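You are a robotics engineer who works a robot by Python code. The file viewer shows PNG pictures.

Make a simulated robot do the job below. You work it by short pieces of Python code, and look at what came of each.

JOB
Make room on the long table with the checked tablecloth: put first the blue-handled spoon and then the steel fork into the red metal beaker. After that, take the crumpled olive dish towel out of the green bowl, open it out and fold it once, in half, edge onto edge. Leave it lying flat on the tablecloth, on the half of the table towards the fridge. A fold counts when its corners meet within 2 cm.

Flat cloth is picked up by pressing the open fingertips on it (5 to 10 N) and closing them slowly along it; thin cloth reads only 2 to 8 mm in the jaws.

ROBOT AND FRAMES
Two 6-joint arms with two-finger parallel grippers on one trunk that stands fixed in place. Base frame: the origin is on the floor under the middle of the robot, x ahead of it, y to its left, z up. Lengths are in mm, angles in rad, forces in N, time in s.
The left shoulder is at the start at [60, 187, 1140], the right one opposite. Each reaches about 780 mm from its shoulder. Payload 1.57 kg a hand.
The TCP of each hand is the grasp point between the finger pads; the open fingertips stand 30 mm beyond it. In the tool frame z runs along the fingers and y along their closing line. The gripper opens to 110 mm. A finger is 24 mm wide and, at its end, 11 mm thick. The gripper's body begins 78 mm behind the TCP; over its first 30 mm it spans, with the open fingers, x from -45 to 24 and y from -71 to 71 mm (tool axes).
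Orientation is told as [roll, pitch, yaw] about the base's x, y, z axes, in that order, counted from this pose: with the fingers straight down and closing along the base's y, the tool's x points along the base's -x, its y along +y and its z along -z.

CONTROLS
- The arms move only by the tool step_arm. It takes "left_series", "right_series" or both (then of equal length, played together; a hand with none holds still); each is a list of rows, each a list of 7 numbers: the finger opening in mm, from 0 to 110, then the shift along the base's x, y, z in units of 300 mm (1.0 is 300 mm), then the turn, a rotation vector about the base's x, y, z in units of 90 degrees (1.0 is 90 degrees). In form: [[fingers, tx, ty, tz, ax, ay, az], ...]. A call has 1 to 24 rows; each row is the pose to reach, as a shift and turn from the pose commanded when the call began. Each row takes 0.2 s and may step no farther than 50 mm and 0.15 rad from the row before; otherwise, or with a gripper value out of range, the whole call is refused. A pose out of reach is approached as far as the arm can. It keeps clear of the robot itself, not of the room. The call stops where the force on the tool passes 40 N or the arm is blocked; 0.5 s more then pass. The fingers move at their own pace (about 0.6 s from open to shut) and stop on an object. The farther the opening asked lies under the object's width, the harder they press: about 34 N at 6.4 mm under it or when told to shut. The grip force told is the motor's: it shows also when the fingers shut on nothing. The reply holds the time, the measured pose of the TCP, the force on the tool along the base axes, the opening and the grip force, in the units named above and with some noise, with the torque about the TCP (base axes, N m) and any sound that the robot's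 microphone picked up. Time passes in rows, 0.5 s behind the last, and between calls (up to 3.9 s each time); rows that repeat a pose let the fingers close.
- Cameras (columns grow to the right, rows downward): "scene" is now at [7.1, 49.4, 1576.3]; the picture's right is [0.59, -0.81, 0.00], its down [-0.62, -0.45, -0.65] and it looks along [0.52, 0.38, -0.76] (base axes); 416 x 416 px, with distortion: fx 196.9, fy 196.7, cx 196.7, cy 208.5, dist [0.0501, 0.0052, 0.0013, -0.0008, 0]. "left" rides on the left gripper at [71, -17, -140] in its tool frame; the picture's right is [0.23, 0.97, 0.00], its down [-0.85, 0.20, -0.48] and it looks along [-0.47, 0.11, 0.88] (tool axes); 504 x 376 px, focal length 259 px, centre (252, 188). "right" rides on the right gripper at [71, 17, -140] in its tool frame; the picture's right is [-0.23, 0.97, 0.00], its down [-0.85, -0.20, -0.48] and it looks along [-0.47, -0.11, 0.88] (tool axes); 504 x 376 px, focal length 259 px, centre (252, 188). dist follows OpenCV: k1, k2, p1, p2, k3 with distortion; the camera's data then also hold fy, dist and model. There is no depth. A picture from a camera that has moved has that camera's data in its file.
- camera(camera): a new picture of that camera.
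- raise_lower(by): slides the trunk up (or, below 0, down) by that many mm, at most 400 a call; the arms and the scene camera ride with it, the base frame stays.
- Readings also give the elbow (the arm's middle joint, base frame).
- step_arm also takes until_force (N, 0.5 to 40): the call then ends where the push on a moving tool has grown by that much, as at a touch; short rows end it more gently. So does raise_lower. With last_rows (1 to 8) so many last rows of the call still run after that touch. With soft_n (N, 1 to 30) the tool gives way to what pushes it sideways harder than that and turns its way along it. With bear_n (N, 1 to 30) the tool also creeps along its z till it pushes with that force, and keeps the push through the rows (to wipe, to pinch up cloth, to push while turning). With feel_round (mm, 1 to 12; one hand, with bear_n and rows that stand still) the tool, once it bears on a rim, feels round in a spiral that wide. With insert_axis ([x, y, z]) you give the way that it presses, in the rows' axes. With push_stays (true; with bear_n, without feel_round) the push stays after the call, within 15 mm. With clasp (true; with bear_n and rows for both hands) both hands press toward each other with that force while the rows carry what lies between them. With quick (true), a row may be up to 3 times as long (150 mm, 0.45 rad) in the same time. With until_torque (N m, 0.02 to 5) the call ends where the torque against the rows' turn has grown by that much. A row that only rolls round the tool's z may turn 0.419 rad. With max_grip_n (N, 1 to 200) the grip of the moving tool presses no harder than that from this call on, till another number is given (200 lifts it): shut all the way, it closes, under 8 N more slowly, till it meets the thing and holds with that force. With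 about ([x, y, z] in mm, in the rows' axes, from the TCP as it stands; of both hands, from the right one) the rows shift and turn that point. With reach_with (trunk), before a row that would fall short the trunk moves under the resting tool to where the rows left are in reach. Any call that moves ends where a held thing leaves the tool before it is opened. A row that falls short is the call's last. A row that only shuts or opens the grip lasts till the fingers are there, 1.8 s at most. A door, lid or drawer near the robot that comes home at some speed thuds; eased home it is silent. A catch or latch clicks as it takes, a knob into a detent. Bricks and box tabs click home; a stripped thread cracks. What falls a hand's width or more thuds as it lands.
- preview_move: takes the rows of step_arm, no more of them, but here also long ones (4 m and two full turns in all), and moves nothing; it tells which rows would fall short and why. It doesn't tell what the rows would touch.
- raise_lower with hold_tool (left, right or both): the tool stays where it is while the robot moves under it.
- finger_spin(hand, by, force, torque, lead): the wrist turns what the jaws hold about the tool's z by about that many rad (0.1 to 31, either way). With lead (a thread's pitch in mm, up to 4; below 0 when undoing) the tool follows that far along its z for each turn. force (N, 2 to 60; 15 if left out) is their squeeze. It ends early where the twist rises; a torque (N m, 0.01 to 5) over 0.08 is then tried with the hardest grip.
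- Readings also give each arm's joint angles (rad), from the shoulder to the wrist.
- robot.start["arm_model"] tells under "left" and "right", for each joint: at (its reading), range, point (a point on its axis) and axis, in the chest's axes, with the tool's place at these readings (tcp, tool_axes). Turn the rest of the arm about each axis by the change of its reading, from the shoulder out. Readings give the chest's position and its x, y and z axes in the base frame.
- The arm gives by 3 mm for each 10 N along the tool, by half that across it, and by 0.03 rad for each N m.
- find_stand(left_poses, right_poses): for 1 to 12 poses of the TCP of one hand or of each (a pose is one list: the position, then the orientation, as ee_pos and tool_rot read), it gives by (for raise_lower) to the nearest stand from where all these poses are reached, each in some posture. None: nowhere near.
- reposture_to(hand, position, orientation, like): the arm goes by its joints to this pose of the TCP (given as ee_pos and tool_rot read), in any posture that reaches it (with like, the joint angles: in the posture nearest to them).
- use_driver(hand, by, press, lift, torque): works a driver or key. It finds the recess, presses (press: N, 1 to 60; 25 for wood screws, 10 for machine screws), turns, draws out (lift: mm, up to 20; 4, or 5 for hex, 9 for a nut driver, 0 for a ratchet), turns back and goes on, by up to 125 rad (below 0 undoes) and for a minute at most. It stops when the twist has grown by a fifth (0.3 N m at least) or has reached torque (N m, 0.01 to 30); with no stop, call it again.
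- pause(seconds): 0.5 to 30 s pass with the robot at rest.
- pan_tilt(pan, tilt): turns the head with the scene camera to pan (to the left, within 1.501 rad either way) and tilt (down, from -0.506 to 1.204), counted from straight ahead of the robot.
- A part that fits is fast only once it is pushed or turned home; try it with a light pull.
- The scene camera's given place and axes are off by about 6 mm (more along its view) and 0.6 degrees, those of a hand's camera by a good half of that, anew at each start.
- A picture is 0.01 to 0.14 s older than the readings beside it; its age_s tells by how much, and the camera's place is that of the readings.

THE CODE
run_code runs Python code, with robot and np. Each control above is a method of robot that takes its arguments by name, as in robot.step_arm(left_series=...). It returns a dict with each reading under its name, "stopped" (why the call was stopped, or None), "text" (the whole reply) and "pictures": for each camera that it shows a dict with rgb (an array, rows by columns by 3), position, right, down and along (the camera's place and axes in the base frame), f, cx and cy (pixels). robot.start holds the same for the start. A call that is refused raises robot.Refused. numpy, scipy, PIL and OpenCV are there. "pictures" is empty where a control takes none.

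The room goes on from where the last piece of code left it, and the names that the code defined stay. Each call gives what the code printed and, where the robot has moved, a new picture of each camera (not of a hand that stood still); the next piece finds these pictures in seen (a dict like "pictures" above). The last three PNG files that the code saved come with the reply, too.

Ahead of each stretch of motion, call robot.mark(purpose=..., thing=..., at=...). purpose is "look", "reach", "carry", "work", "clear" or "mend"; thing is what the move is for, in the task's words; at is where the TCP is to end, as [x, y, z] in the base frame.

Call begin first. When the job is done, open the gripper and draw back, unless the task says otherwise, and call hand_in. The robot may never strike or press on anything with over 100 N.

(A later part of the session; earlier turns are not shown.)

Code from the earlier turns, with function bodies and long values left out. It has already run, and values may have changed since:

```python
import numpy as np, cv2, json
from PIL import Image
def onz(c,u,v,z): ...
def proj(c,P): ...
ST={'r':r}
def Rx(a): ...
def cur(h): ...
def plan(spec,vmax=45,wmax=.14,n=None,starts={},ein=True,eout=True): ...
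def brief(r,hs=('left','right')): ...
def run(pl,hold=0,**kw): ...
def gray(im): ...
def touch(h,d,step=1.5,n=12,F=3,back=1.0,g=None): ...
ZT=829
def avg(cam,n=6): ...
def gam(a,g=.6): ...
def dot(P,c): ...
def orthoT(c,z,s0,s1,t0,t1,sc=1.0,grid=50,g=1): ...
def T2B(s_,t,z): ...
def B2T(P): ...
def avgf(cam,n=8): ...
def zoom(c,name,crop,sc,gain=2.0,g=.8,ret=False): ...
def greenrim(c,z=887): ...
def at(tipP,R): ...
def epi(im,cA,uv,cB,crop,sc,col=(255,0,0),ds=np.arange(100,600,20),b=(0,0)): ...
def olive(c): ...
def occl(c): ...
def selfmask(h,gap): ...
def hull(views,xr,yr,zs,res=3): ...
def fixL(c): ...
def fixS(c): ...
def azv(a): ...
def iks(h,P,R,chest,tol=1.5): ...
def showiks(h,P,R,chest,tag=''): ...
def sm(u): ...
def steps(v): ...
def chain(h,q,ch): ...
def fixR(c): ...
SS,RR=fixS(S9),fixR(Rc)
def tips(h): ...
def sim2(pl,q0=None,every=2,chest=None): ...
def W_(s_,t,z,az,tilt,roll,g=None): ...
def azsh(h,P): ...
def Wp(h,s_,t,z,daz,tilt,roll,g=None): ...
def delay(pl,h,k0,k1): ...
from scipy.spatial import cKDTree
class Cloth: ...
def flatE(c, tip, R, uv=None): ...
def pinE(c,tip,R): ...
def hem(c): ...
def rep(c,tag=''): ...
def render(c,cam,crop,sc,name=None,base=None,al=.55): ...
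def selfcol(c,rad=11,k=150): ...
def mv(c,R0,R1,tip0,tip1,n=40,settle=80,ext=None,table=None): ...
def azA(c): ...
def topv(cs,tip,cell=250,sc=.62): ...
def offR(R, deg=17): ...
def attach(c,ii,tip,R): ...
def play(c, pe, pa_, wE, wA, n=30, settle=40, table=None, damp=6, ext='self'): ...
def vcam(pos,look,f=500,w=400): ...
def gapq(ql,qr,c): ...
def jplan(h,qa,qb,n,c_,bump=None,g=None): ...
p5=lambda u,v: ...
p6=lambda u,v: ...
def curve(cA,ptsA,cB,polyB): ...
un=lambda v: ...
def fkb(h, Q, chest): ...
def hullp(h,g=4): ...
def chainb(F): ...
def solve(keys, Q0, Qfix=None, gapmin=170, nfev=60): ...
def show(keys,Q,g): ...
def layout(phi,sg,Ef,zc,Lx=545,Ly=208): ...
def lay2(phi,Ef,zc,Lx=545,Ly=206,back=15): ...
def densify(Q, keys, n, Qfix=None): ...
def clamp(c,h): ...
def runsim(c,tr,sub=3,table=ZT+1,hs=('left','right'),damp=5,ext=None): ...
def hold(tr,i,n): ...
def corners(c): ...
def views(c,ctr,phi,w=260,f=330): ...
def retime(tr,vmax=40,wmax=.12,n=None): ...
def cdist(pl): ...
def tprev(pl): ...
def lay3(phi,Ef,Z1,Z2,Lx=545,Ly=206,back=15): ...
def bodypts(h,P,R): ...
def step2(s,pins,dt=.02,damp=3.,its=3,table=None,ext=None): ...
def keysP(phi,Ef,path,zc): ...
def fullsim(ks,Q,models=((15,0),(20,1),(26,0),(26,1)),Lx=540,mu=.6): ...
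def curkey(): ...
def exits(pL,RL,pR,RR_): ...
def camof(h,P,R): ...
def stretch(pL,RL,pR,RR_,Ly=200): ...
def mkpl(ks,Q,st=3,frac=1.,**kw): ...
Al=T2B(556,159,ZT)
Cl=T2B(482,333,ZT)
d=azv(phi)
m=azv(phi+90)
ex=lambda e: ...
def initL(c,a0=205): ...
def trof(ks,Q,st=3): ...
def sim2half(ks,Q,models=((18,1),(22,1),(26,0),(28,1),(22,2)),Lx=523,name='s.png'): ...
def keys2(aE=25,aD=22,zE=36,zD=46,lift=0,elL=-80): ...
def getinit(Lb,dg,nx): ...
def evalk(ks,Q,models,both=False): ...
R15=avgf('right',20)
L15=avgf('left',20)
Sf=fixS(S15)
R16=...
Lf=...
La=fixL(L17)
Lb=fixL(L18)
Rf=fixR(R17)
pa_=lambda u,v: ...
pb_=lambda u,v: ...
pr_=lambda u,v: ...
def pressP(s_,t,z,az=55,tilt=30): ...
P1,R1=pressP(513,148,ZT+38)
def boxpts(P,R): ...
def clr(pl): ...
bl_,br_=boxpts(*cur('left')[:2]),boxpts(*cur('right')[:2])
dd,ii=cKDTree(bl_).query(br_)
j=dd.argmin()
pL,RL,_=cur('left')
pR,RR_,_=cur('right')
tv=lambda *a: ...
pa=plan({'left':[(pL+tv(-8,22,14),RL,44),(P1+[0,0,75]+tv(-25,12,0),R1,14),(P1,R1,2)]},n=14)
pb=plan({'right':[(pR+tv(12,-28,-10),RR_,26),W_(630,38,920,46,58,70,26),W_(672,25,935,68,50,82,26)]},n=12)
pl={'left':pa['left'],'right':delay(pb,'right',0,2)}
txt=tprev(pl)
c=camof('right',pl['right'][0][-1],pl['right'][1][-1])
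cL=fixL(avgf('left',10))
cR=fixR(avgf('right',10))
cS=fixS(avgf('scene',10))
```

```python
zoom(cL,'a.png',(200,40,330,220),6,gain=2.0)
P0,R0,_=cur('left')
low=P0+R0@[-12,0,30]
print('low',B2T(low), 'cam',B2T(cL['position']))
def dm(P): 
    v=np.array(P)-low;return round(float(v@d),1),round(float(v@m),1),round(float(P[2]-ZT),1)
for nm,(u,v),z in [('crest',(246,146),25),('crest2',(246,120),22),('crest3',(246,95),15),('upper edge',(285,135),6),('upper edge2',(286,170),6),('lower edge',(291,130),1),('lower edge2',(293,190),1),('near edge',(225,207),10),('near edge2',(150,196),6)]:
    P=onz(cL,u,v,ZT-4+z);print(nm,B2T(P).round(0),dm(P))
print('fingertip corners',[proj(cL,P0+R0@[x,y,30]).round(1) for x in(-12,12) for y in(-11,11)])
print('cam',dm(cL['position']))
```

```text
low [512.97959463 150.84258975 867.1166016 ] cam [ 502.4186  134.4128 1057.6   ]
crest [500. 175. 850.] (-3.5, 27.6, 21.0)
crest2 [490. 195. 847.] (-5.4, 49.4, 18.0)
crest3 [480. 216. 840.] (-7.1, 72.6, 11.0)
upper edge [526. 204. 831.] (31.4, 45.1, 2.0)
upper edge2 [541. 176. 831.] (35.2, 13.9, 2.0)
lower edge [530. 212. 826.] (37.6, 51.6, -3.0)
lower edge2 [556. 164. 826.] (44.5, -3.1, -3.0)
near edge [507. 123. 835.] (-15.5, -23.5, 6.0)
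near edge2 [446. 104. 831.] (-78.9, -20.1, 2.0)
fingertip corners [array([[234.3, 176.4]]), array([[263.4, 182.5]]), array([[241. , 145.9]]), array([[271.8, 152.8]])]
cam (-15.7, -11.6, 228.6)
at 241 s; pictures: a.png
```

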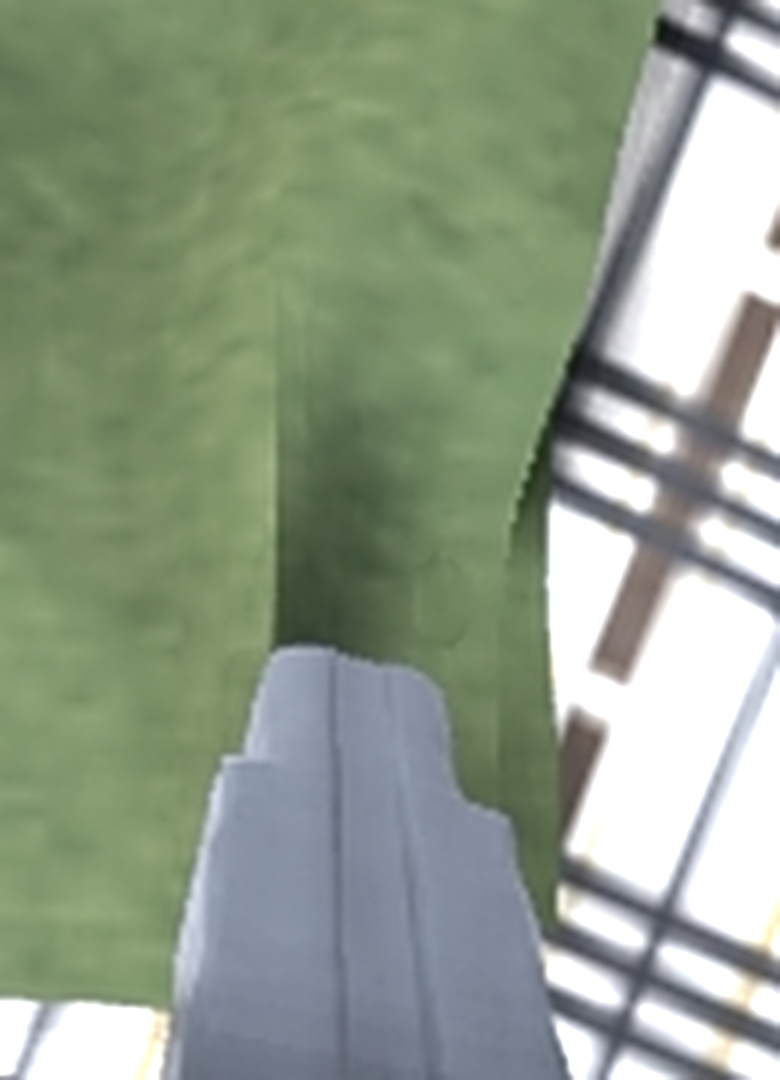

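```python
tgt=low+17*d+6*m; tgt[2]=ZT+12
Pt=tgt-R0@[-12,0,30]
mid=P0+16*d+5*m+np.array([0,0,-8.])
robot.mark(purpose="work",thing="olive dish towel (smooth the upper layer flat)",at=[float(x) for x in Pt-np.array([0,0,6])])
pl=plan({'left':[(mid,R0,2),(Pt,R0,2)]},vmax=12)
print(len(pl['left'][0]),tprev(pl))
r=run(pl,until_force=4)
if not r['stopped']: r=touch('left',[0,0,-1],step=1.2,n=10,F=2)
P1,R1,_=cur('left');print('low z',(P1+R1@[-12,0,30])[2]-ZT)
cL1=fixL(avgf('left',8));cR1=fixR(avgf('right',8))
zoom(cL1,'a.png',(160,20,340,240),5,gain=2.0)
zoom(cR1,'b.png',(130,100,330,240),5,gain=3.0)
```

```text
6 every row is in reach
t 243.3 stopped: None
  left [556.4, 288.3, 873.7] [-0.005, 0.521, -2.184] F [0.2, -0.2, -0.4] gap 0.0 grip 26.8 q [0.002, 1.124, 0.0, 1.506, -1.171, 0.461, -1.122]
   left joints allow a turn about the tool's z of: [1.92, -4.014] | chest position: [3.5, 1.3, 1194.8]
t 245.9 stopped: stopped in row 10 (left hand): the force on the tool changed by as much as was asked; the commanded pose now lies on the row's line, as far along as the tool got
  left [555.3, 288.7, 865.0] [-0.004, 0.524, -2.184] F [0.2, -0.9, 1.1] gap 0.0 grip 26.5 q [0.002, 1.15, 0.0, 1.492, -1.194, 0.456, -1.098]
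   left joints allow a turn about the tool's z of: [1.92, -4.014] | chest position: [3.3, 1.1, 1194.8] | stopped in row 10 (left hand): the force on the tool changed by as much as was asked; the commanded pose now lies on the row's line, as far along as the tool got
low z 4.021296977952829
at 246 s; pictures: scene, left, a.png, b.png
```

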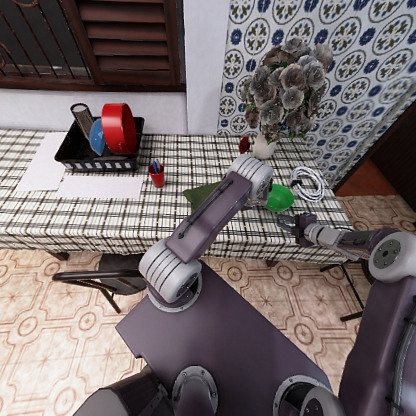

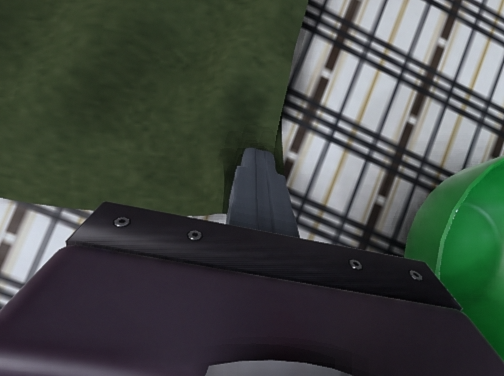

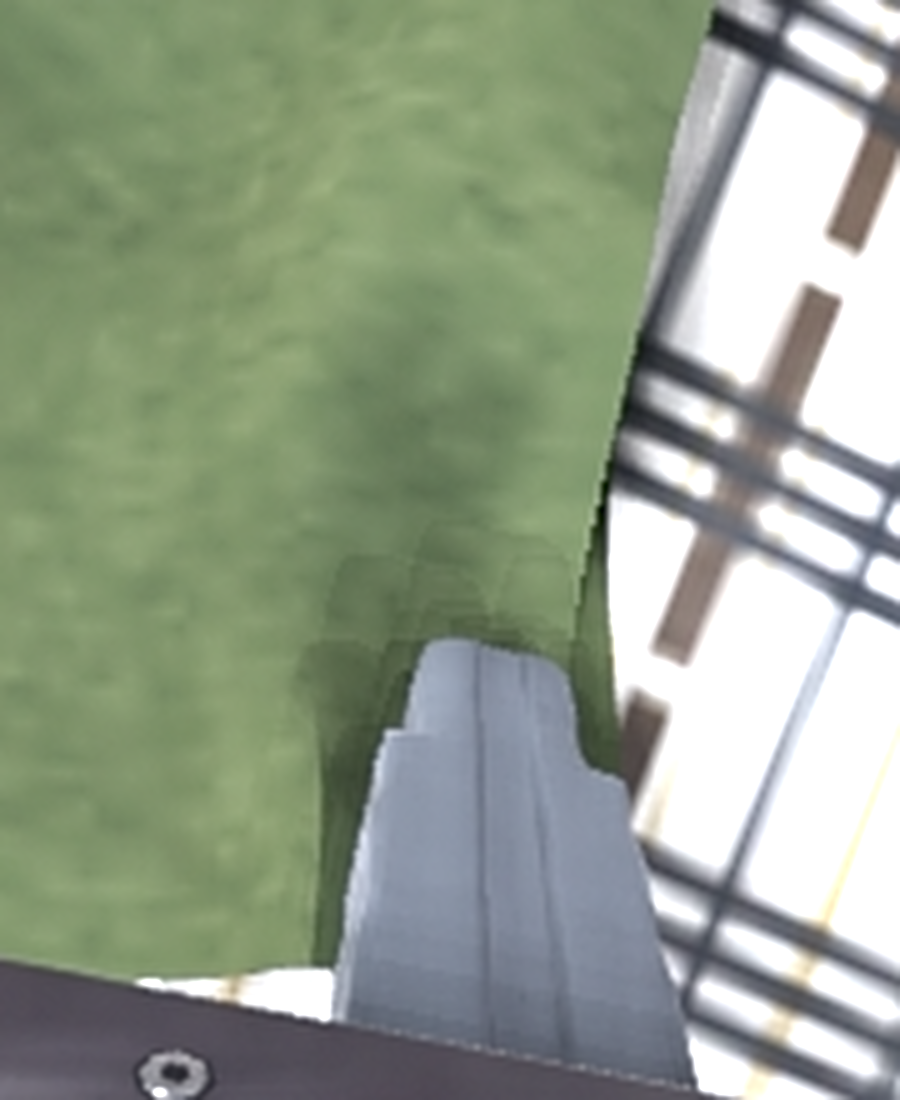

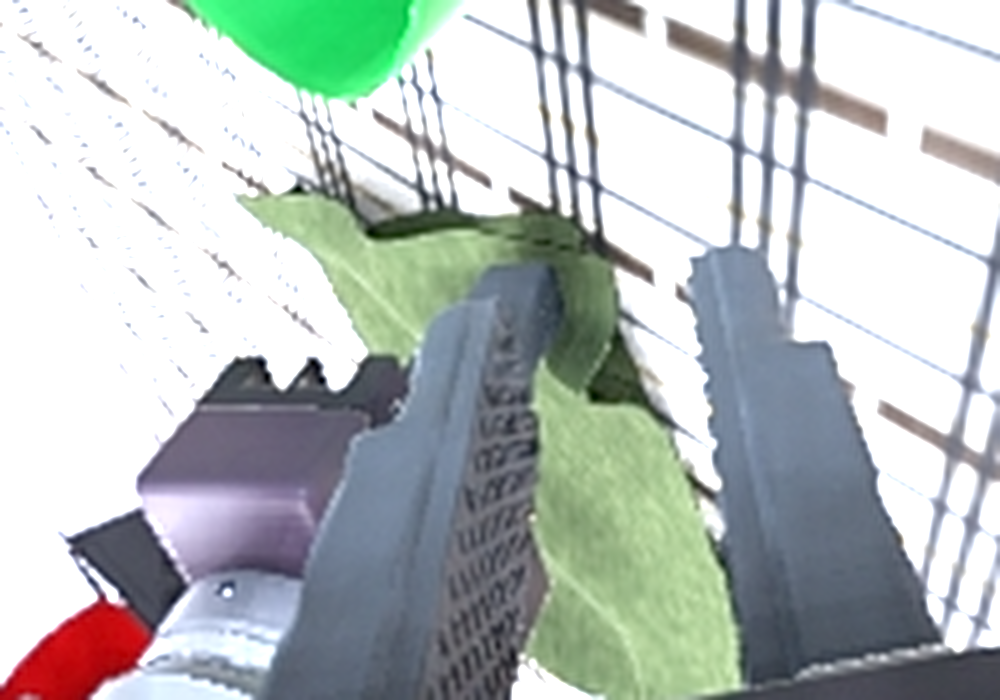

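```python
v=12*d+np.array([0,0,0.5])
rows=[[2,*(v*k/300),0,0,0] for k in (.15,.4,.65,.88,1)]
r=robot.step_arm(left_series=[list(map(float,x)) for x in rows]);ST['r']=r;brief(r,['left'])
P1,R1,_=cur('left');print('low z',(P1+R1@[-12,0,30])[2]-ZT)
cL2=fixL(avgf('left',8));cR2=fixR(avgf('right',8))
zoom(cL2,'a.png',(160,20,340,240),5,gain=2.0)
zoom(cR2,'b.png',(130,100,330,240),5,gain=3.0)
```

```text
t 247.4 stopped: None
  left [566.9, 281.0, 865.1] [-0.005, 0.524, -2.184] F [0.0, -0.7, -0.5] gap 0.0 grip 26.4 q [-0.014, 1.175, 0.0, 1.422, -1.107, 0.482, -1.182]
   left joints allow a turn about the tool's z of: [1.745, -4.189] | chest position: [3.1, 1.3, 1194.8]
low z 4.121413863891007
at 248 s; pictures: scene, left, a.png, b.png
```

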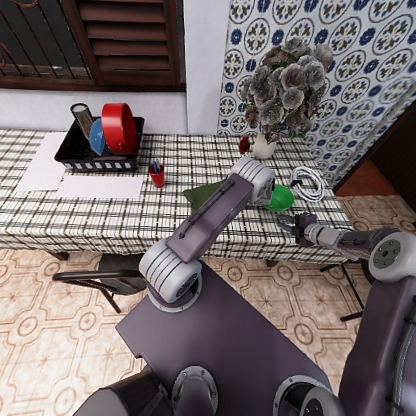

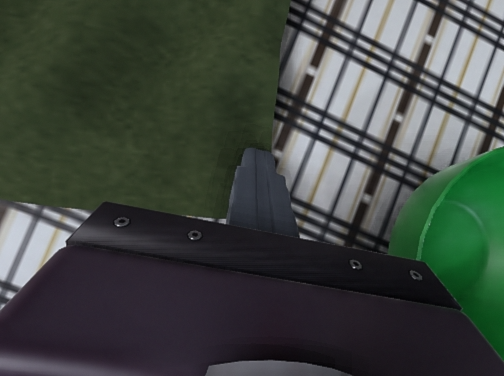

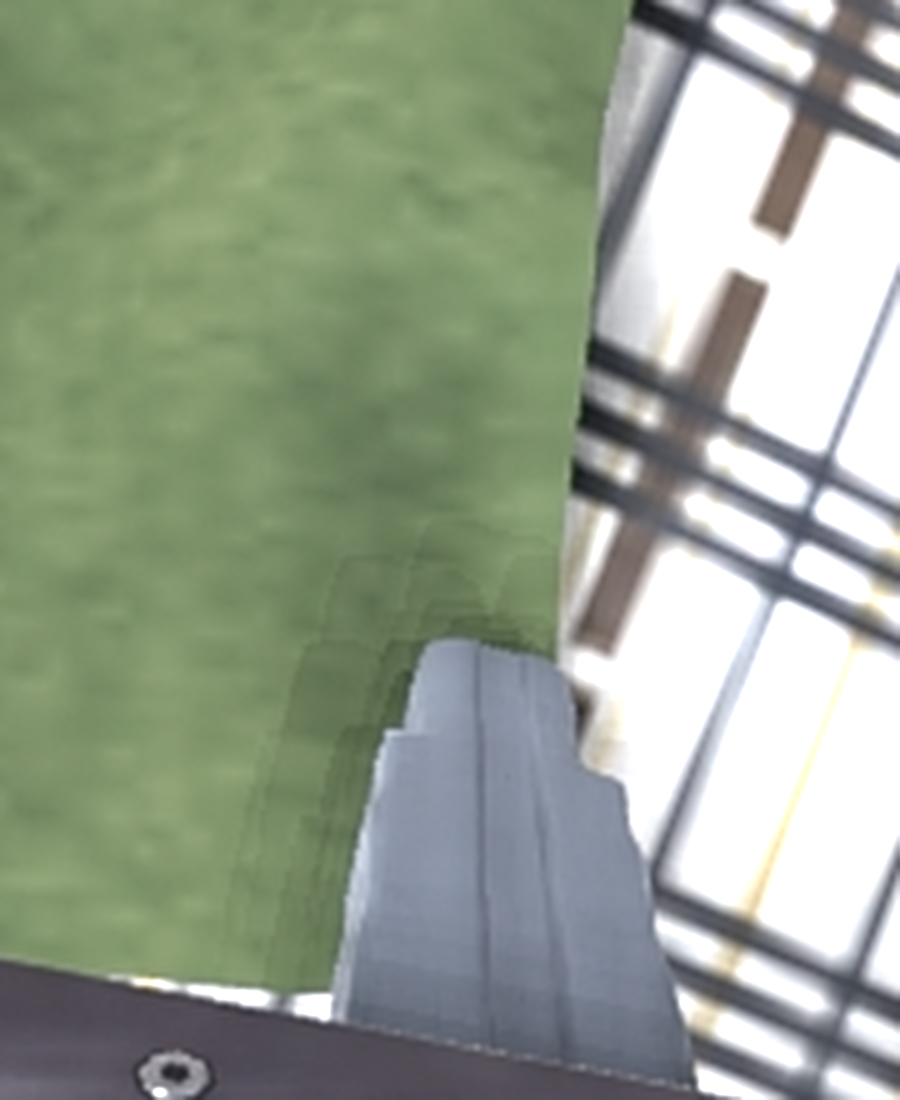

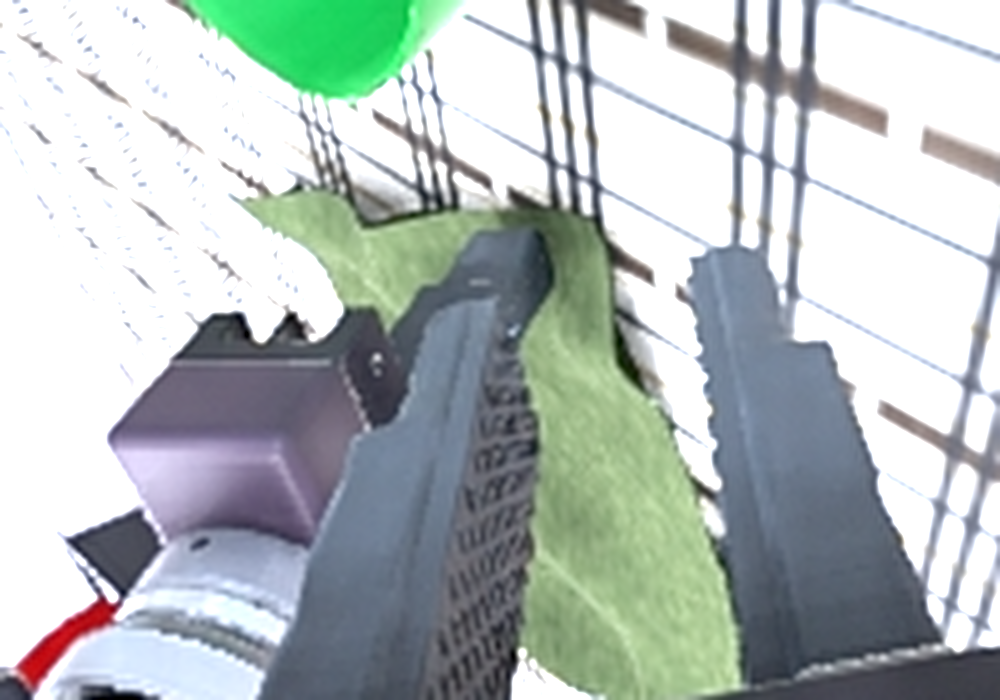

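```python
cR2=fixR(avgf('right',16))
a=zoom(cR,'',(165,125,270,185),10,gain=3.2,ret=True)
b=zoom(cR2,'',(165,125,270,185),10,gain=3.2,ret=True)
Image.fromarray(np.vstack([a,b])).save('a.png')
print('cam',B2T(cR2['position']))
for nm,(u,v),z in [('A',(241,143),0),('E',(249.4,143),5),('D',(179,140),25),('C',(189.6,137.4),0)]:
    print(nm,B2T(onz(cR2,u,v,ZT-4+z)).round(0))
```

```text
cam [ 798.9945  -74.6017 1024.4   ]
A [543. 168. 825.]
E [560. 143. 830.]
D [476. 332. 850.]
C [467. 334. 825.]
at 248 s; pictures: a.png
```

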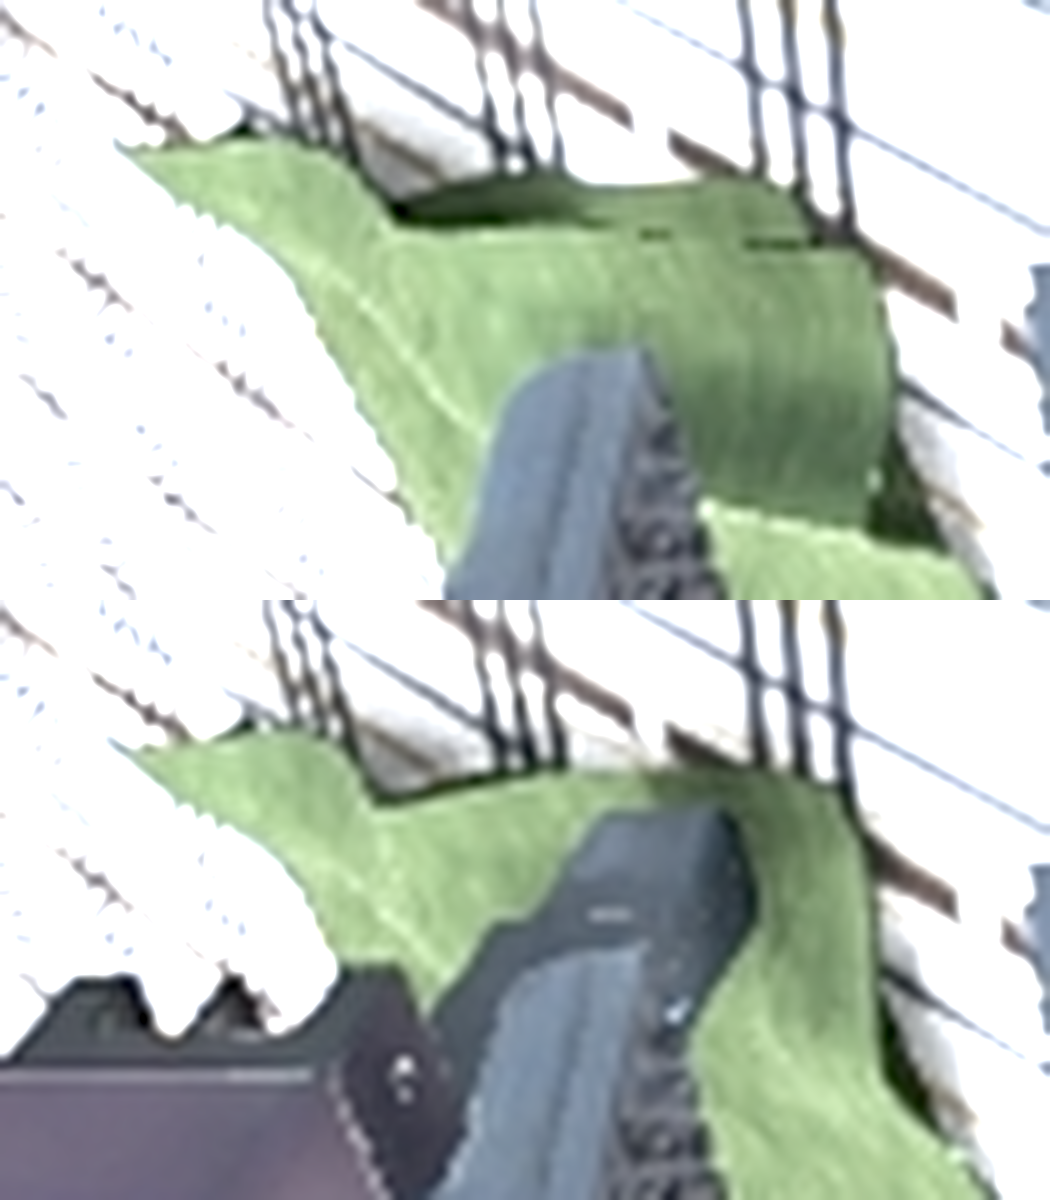

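```python
print('Al',B2T(Al),'Cl',B2T(Cl))
G=globals()
for k,v in list(G.items()):
    if isinstance(v,dict) and 'rgb' in v and 'position' in v:
        try:
            uv=proj(v,T2B(554,161,ZT))[0]
            print(k,v['rgb'].shape[:2],B2T(v['position']).round(0),uv.round(0),v['cx'])
        except Exception as ex: print(k,ex)
```

```text
Al [555.978316 158.993799 829.      ] Cl [481.981202 332.987013 829.      ]
S0 (416, 416) [ 357. -415. 1576.] [229. 215.] 196.7
L0 (376, 504) [ 267.   17. 1386.] [172. 172.] 252.0
S1 (416, 416) [ 448. -499. 1614.] [-239.  647.] 196.7
S2 (416, 416) [ 349. -420. 1570.] [247. 201.] 196.7
Rr (376, 504) [ 551.   -2. 1499.] [446. 374.] 252.0
Rf (376, 504) [580. -73. 970.] [306. 124.] 251.0
L1 (376, 504) [ 540. -152.  986.] [228. 153.] 252.0
L2 (376, 504) [ 662. -140.  988.] [274. 156.] 252.0
L3 (376, 504) [ 361.  252. 1020.] [177. 431.] 252.0
S3 (416, 416) [ 349. -420. 1850.] [237. 230.] 196.7
L4 (376, 504) [ 274.  -23. 1041.] [201. 123.] 252.0
L5 (376, 504) [ 304.   59. 1498.] [291.  59.] 252.0
L6 (376, 504) [ 380.  205. 1492.] [303.  56.] 252.0
L7 (376, 504) [ 373.  152. 1382.] [376.  -9.] 252.0
L8 (376, 504) [ 375.  148. 1383.] [380. -10.] 252.0
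S4 (416, 416) [ 347. -419. 1850.] [237. 230.] 196.7
S5 (416, 416) [ 347. -419. 1850.] [237. 230.] 196.7
L9 (376, 504) [ 478.  270. 1571.] [235. 313.] 252.0
S6 (416, 416) [ 348. -418. 1850.] [237. 230.] 196.7
La (376, 504) [ 491.  272. 1113.] [236. 371.] 255.0
S7 (416, 416) [ 348. -418. 1850.] [237. 230.] 196.7
R2 (376, 504) [ 630.    6. 1502.] [403. 392.] 252.0
Ra (376, 504) [ 589. -183. 1387.] [386. 138.] 252.0
Lb (376, 504) [ 461.   78. 1176.] [312. 199.] 255.0
S8 (416, 416) [ 348. -418. 1850.] [237. 230.] 196.7
Rb0 (376, 504) [ 588. -182. 1388.] [386. 138.] 252.0
Lc (376, 504) [ 283.  131. 1201.] [207. 281.] 252.0
Ld (376, 504) [377. -57. 992.] [178. 113.] 252.0
Rb1 (376, 504) [ 589. -182. 1387.] [386. 139.] 252.0
S9 (416, 416) [ 348. -418. 1850.] [237. 230.] 196.7
SS (416, 416) [ 347. -420. 1570.] [246. 200.] 195.5
LL (376, 504) [ 313.   79. 1555.] [-32. 212.] 255.0
Rc (376, 504) [ 638.  -30. 1314.] [465.  76.] 252.0
RR (376, 504) [478.  -9. 953.] [310. -56.] 251.0
Le0 (376, 504) [ 463.  -21. 1516.] [-154.  253.] 252.0
Rc2 (376, 504) [ 476. -106.  987.] [223.   6.] 252.0
Le (376, 504) [ 463.  -21. 1516.] [-154.  253.] 252.0
S (416, 416) [ 349. -420. 1570.] [247. 201.] 196.7
L (376, 504) [ 540. -152.  986.] [228. 153.] 252.0
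Lf (376, 504) [ 461.   78. 1176.] [312. 199.] 255.0
Sf (416, 416) [ 347. -418. 1625.] [243. 207.] 195.5
R4 (376, 504) [ 671.   39. 1561.] [381.  99.] 252.0
R5 (376, 504) [ 671.   39. 1560.] [382.  99.] 252.0
Lg (376, 504) [ 380.  205. 1492.] [306.  57.] 255.0
Lh (376, 504) [ 373.  152. 1382.] [379.  -7.] 255.0
R9 (376, 504) [ 618.   19. 1431.] [919. 236.] 252.0
S10 (416, 416) [ 347. -418. 1850.] [237. 230.] 196.7
R10 (376, 504) [ 529.  -21. 1302.] [684.  34.] 252.0
S11 (416, 416) [ 348. -418. 1850.] [237. 230.] 196.7
S12 (416, 416) [ 347. -418. 1850.] [237. 230.] 196.7
R12 (376, 504) [ 513.   15. 1275.] [858.  28.] 252.0
S13 (416, 416) [ 346. -418. 1850.] [237. 230.] 196.7
R13 (376, 504) [ 434.    7. 1144.] [1490. -743.] 252.0
L13 (376, 504) [ 289.  222. 1265.] [474. 357.] 252.0
S14 (416, 416) [ 346. -419. 1625.] [245. 208.] 196.7
S15 (416, 416) [ 347. -418. 1625.] [245. 208.] 196.7
R15 (376, 504) [544.   2. 907.] [263.  97.] 252.0
L15 (376, 504) [ 464.  279. 1032.] [269. 457.] 252.0
L16 (376, 504) [ 491.  272. 1113.] [233. 369.] 252.0
R16 (376, 504) [544.   1. 907.] [263.  98.] 252.0
L17 (376, 504) [ 491.  272. 1113.] [233. 369.] 252.0
R17 (376, 504) [580. -73. 970.] [307. 121.] 252.0
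L18 (376, 504) [ 461.   78. 1176.] [309. 198.] 252.0
S18 (416, 416) [ 347. -420. 1625.] [244. 208.] 196.7
R18 (376, 504) [580. -73. 970.] [307. 121.] 252.0
R19 (376, 504) [ 799.  -75. 1024.] [243. 138.] 252.0
L19 (376, 504) [ 502.  134. 1058.] [288. 191.] 252.0
cL (376, 504) [ 502.  134. 1058.] [291. 192.] 255.0
cR (376, 504) [ 799.  -75. 1024.] [242. 141.] 251.0
cS (416, 416) [ 349. -419. 1625.] [243. 207.] 195.5
cL1 (376, 504) [ 516.  145. 1023.] [280. 197.] 255.0
cR1 (376, 504) [ 799.  -75. 1024.] [242. 141.] 251.0
cL2 (376, 504) [ 528.  150. 1023.] [264. 195.] 255.0
cR2 (376, 504) [ 799.  -75. 1024.] [242. 141.] 251.0
at 248 s; pictures: none, as the robot has not moved
```

```python
def oT(c,z,g=.6,box=(490,610,100,220),sc=4):
    im=orthoT(c,z,*box,sc=sc,grid=20,g=g);return im
ims=[oT(Lf,ZT-3),oT(Rf,ZT-3),oT(cL,ZT-1),oT(cL2,ZT+1),oT(cR,ZT-3),oT(cR2,ZT+1)]
Image.fromarray(np.vstack([np.hstack(ims[:3]),np.hstack(ims[3:])])).save('a.png')
ims=[oT(La,ZT-3),oT(Lb,ZT-3),oT(fixR(R15),ZT-3),oT(Sf,ZT-3),oT(fixL(L15),ZT-3),oT(SS,ZT-3)]
Image.fromarray(np.vstack([np.hstack(ims[:3]),np.hstack(ims[3:])])).save('b.png')
```

```text
at 248 s; pictures: a.png, b.png
```

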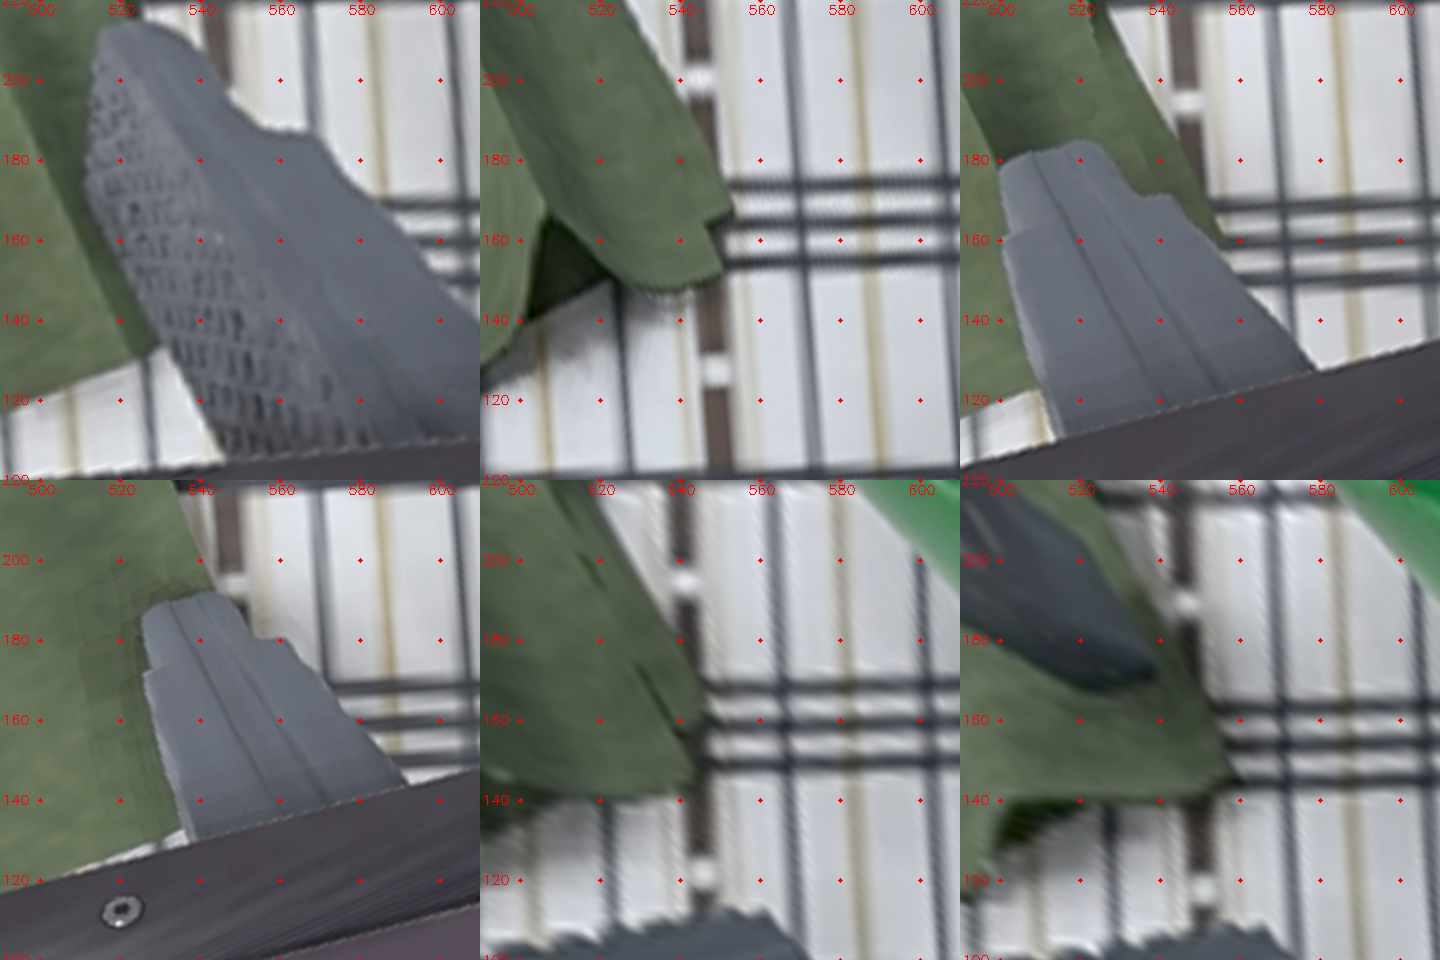

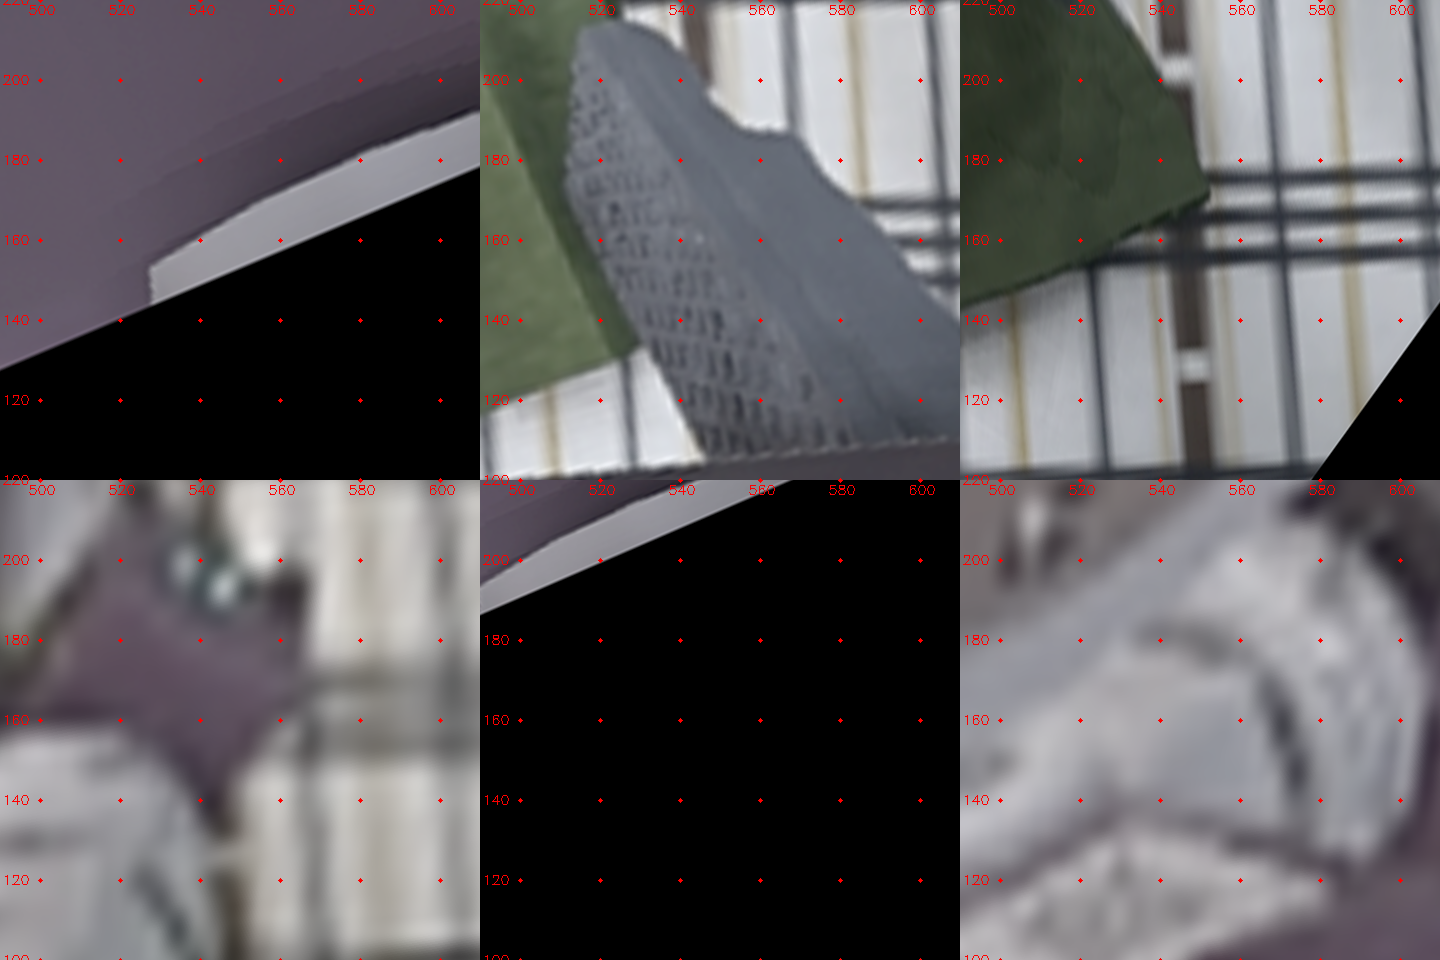

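```python
box=(420,560,220,380)
def o2(c,z=ZT-4): return orthoT(c,z,*box,sc=3.4,grid=20,g=.55)
ims=[o2(Lf),o2(La),o2(cL),o2(Rf),o2(cR),o2(cR2)]
Image.fromarray(np.vstack([np.hstack(ims[:3]),np.hstack(ims[3:])])).save('a.png')
ims=[o2(fixR(R15)),o2(fixL(L15)),o2(Sf),o2(SS),o2(cL2),o2(fixR(R16))]
Image.fromarray(np.vstack([np.hstack(ims[:3]),np.hstack(ims[3:])])).save('b.png')
```

```text
at 248 s; pictures: a.png, b.png
```

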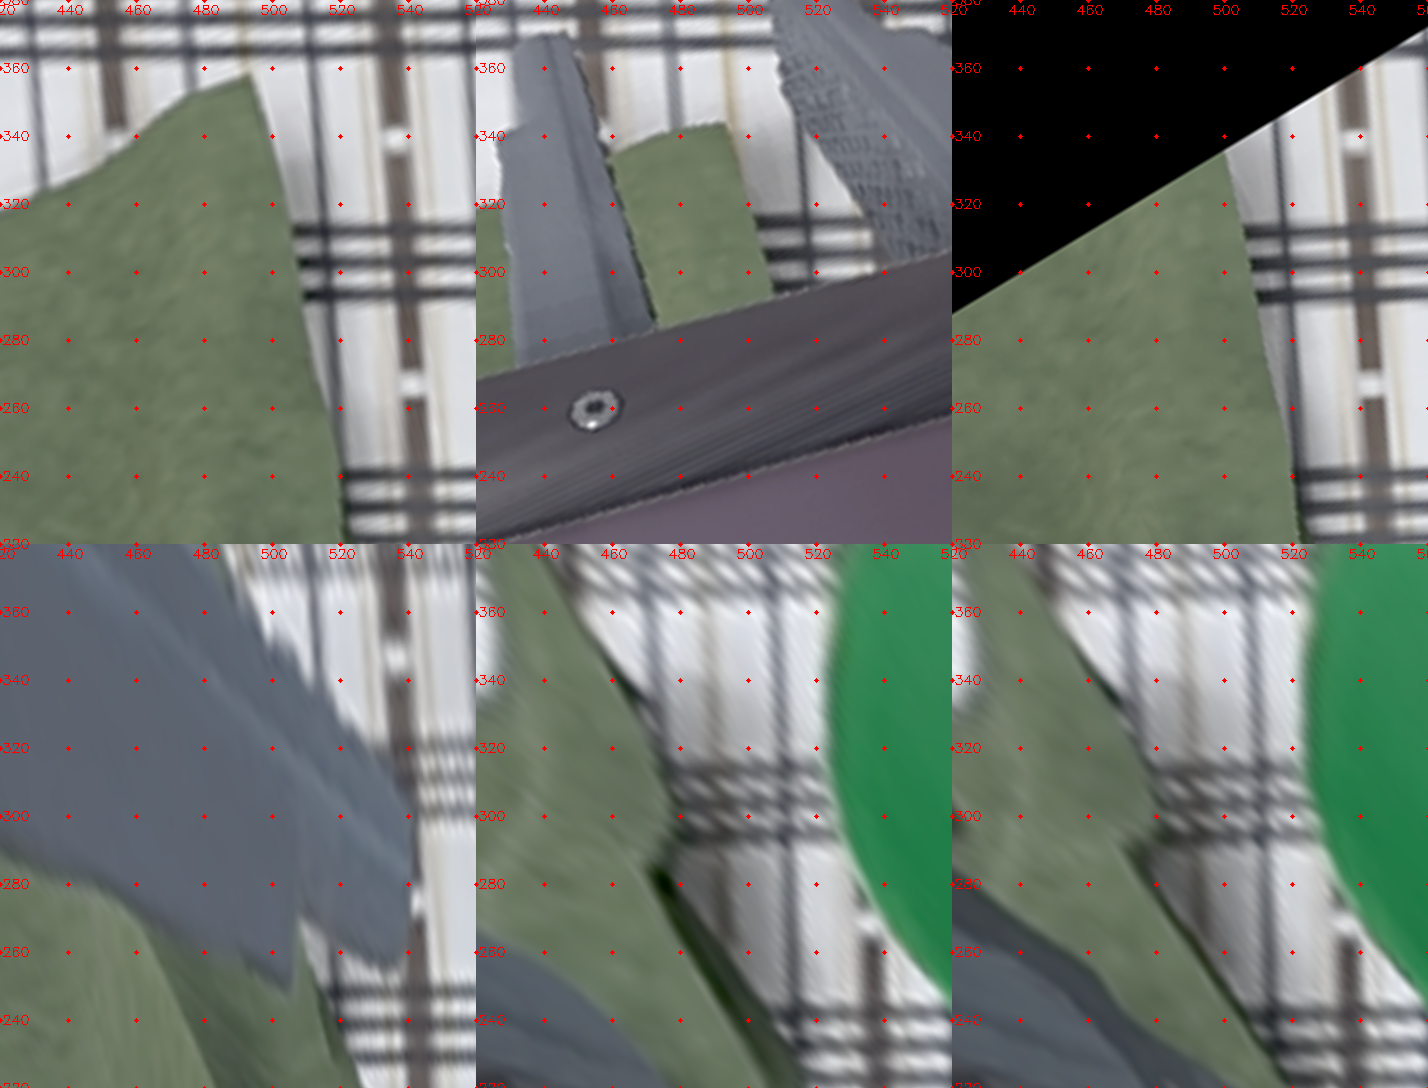

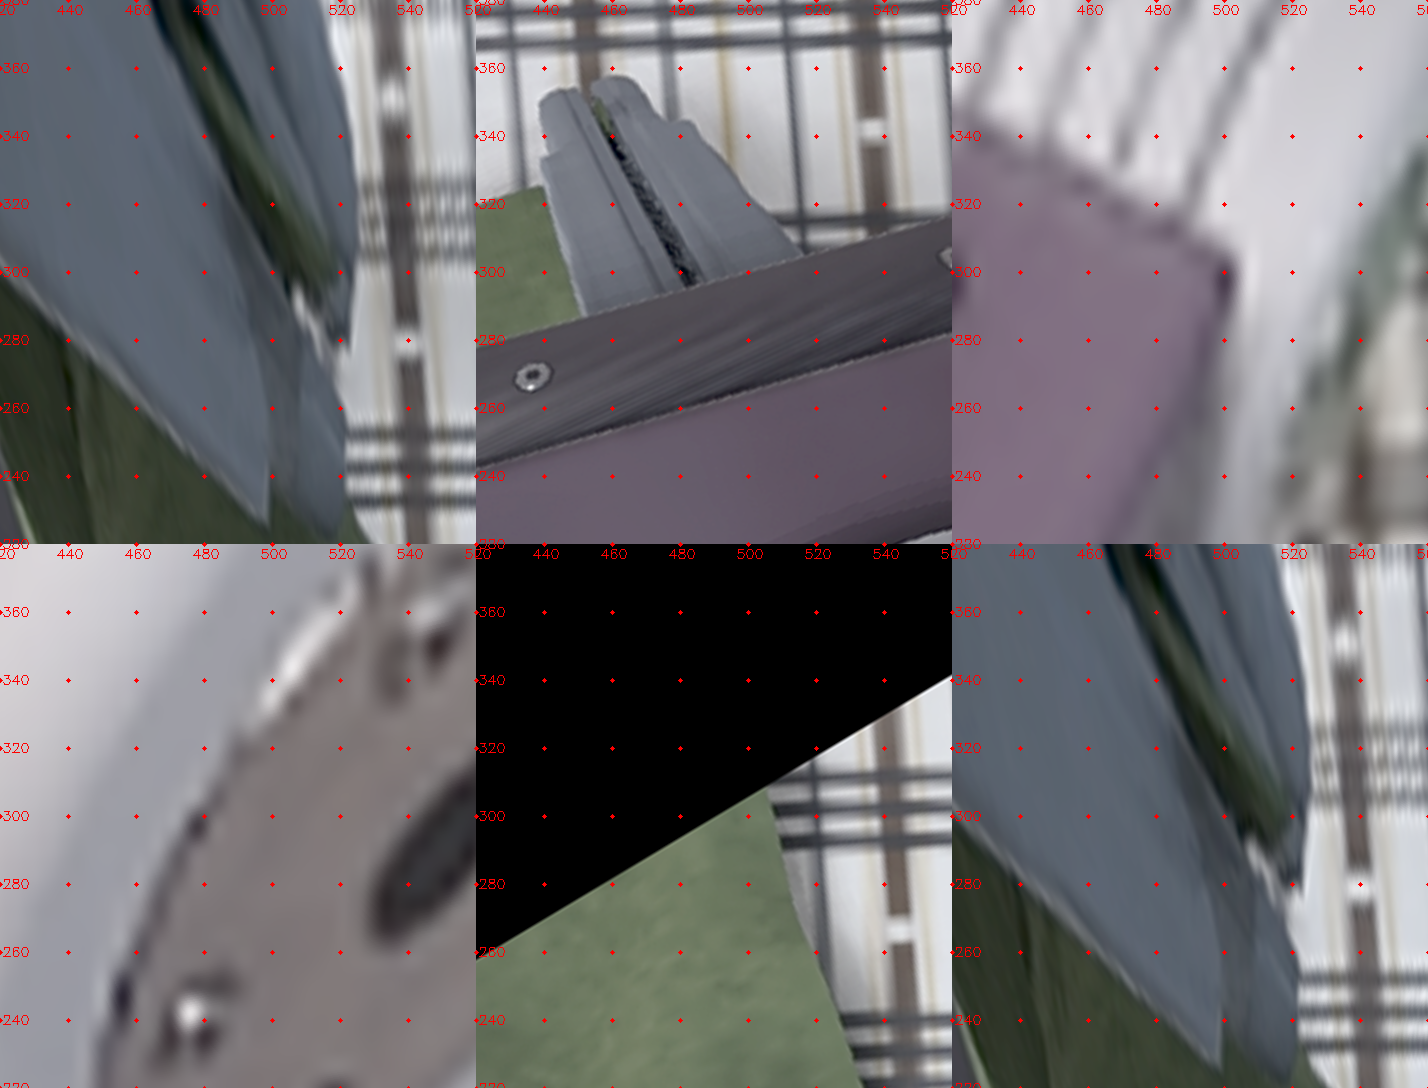

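```python
v=10.5*m-1.5*d
rows=[[2,*((v*k+np.array([0,0,-0.6]))/300),0,0,0] for k in (.05,.3,.6,.85,1)]
r=robot.step_arm(left_series=[list(map(float,x)) for x in rows]);ST['r']=r;brief(r,['left'])
P1,R1,_=cur('left');print('low z',(P1+R1@[-12,0,30])[2]-ZT)
cL3=fixL(avgf('left',8));cR3=fixR(avgf('right',16))
a=zoom(cR2,'',(165,125,270,185),10,gain=3.2,ret=True)
b=zoom(cR3,'',(165,125,270,185),10,gain=3.2,ret=True)
Image.fromarray(np.vstack([a,b])).save('a.png')
ims=[oT(cR,ZT-3),oT(cR2,ZT-3),oT(cR3,ZT-3),oT(cL,ZT-3),oT(cL2,ZT-3),oT(cL3,ZT-3)]
Image.fromarray(np.vstack([np.hstack(ims[:3]),np.hstack(ims[3:])])).save('b.png')
```

```text
t 248.8 stopped: None
  left [567.7, 291.2, 864.9] [-0.003, 0.523, -2.182] F [-0.1, -1.4, 0.7] gap 0.0 grip 26.3 q [0.009, 1.178, 0.0, 1.412, -1.101, 0.473, -1.208]
   left joints allow a turn about the tool's z of: [1.745, -4.189] | chest position: [3.4, 1.2, 1194.8]
low z 3.9166015980134716
at 249 s; pictures: scene, left, a.png, b.png
```

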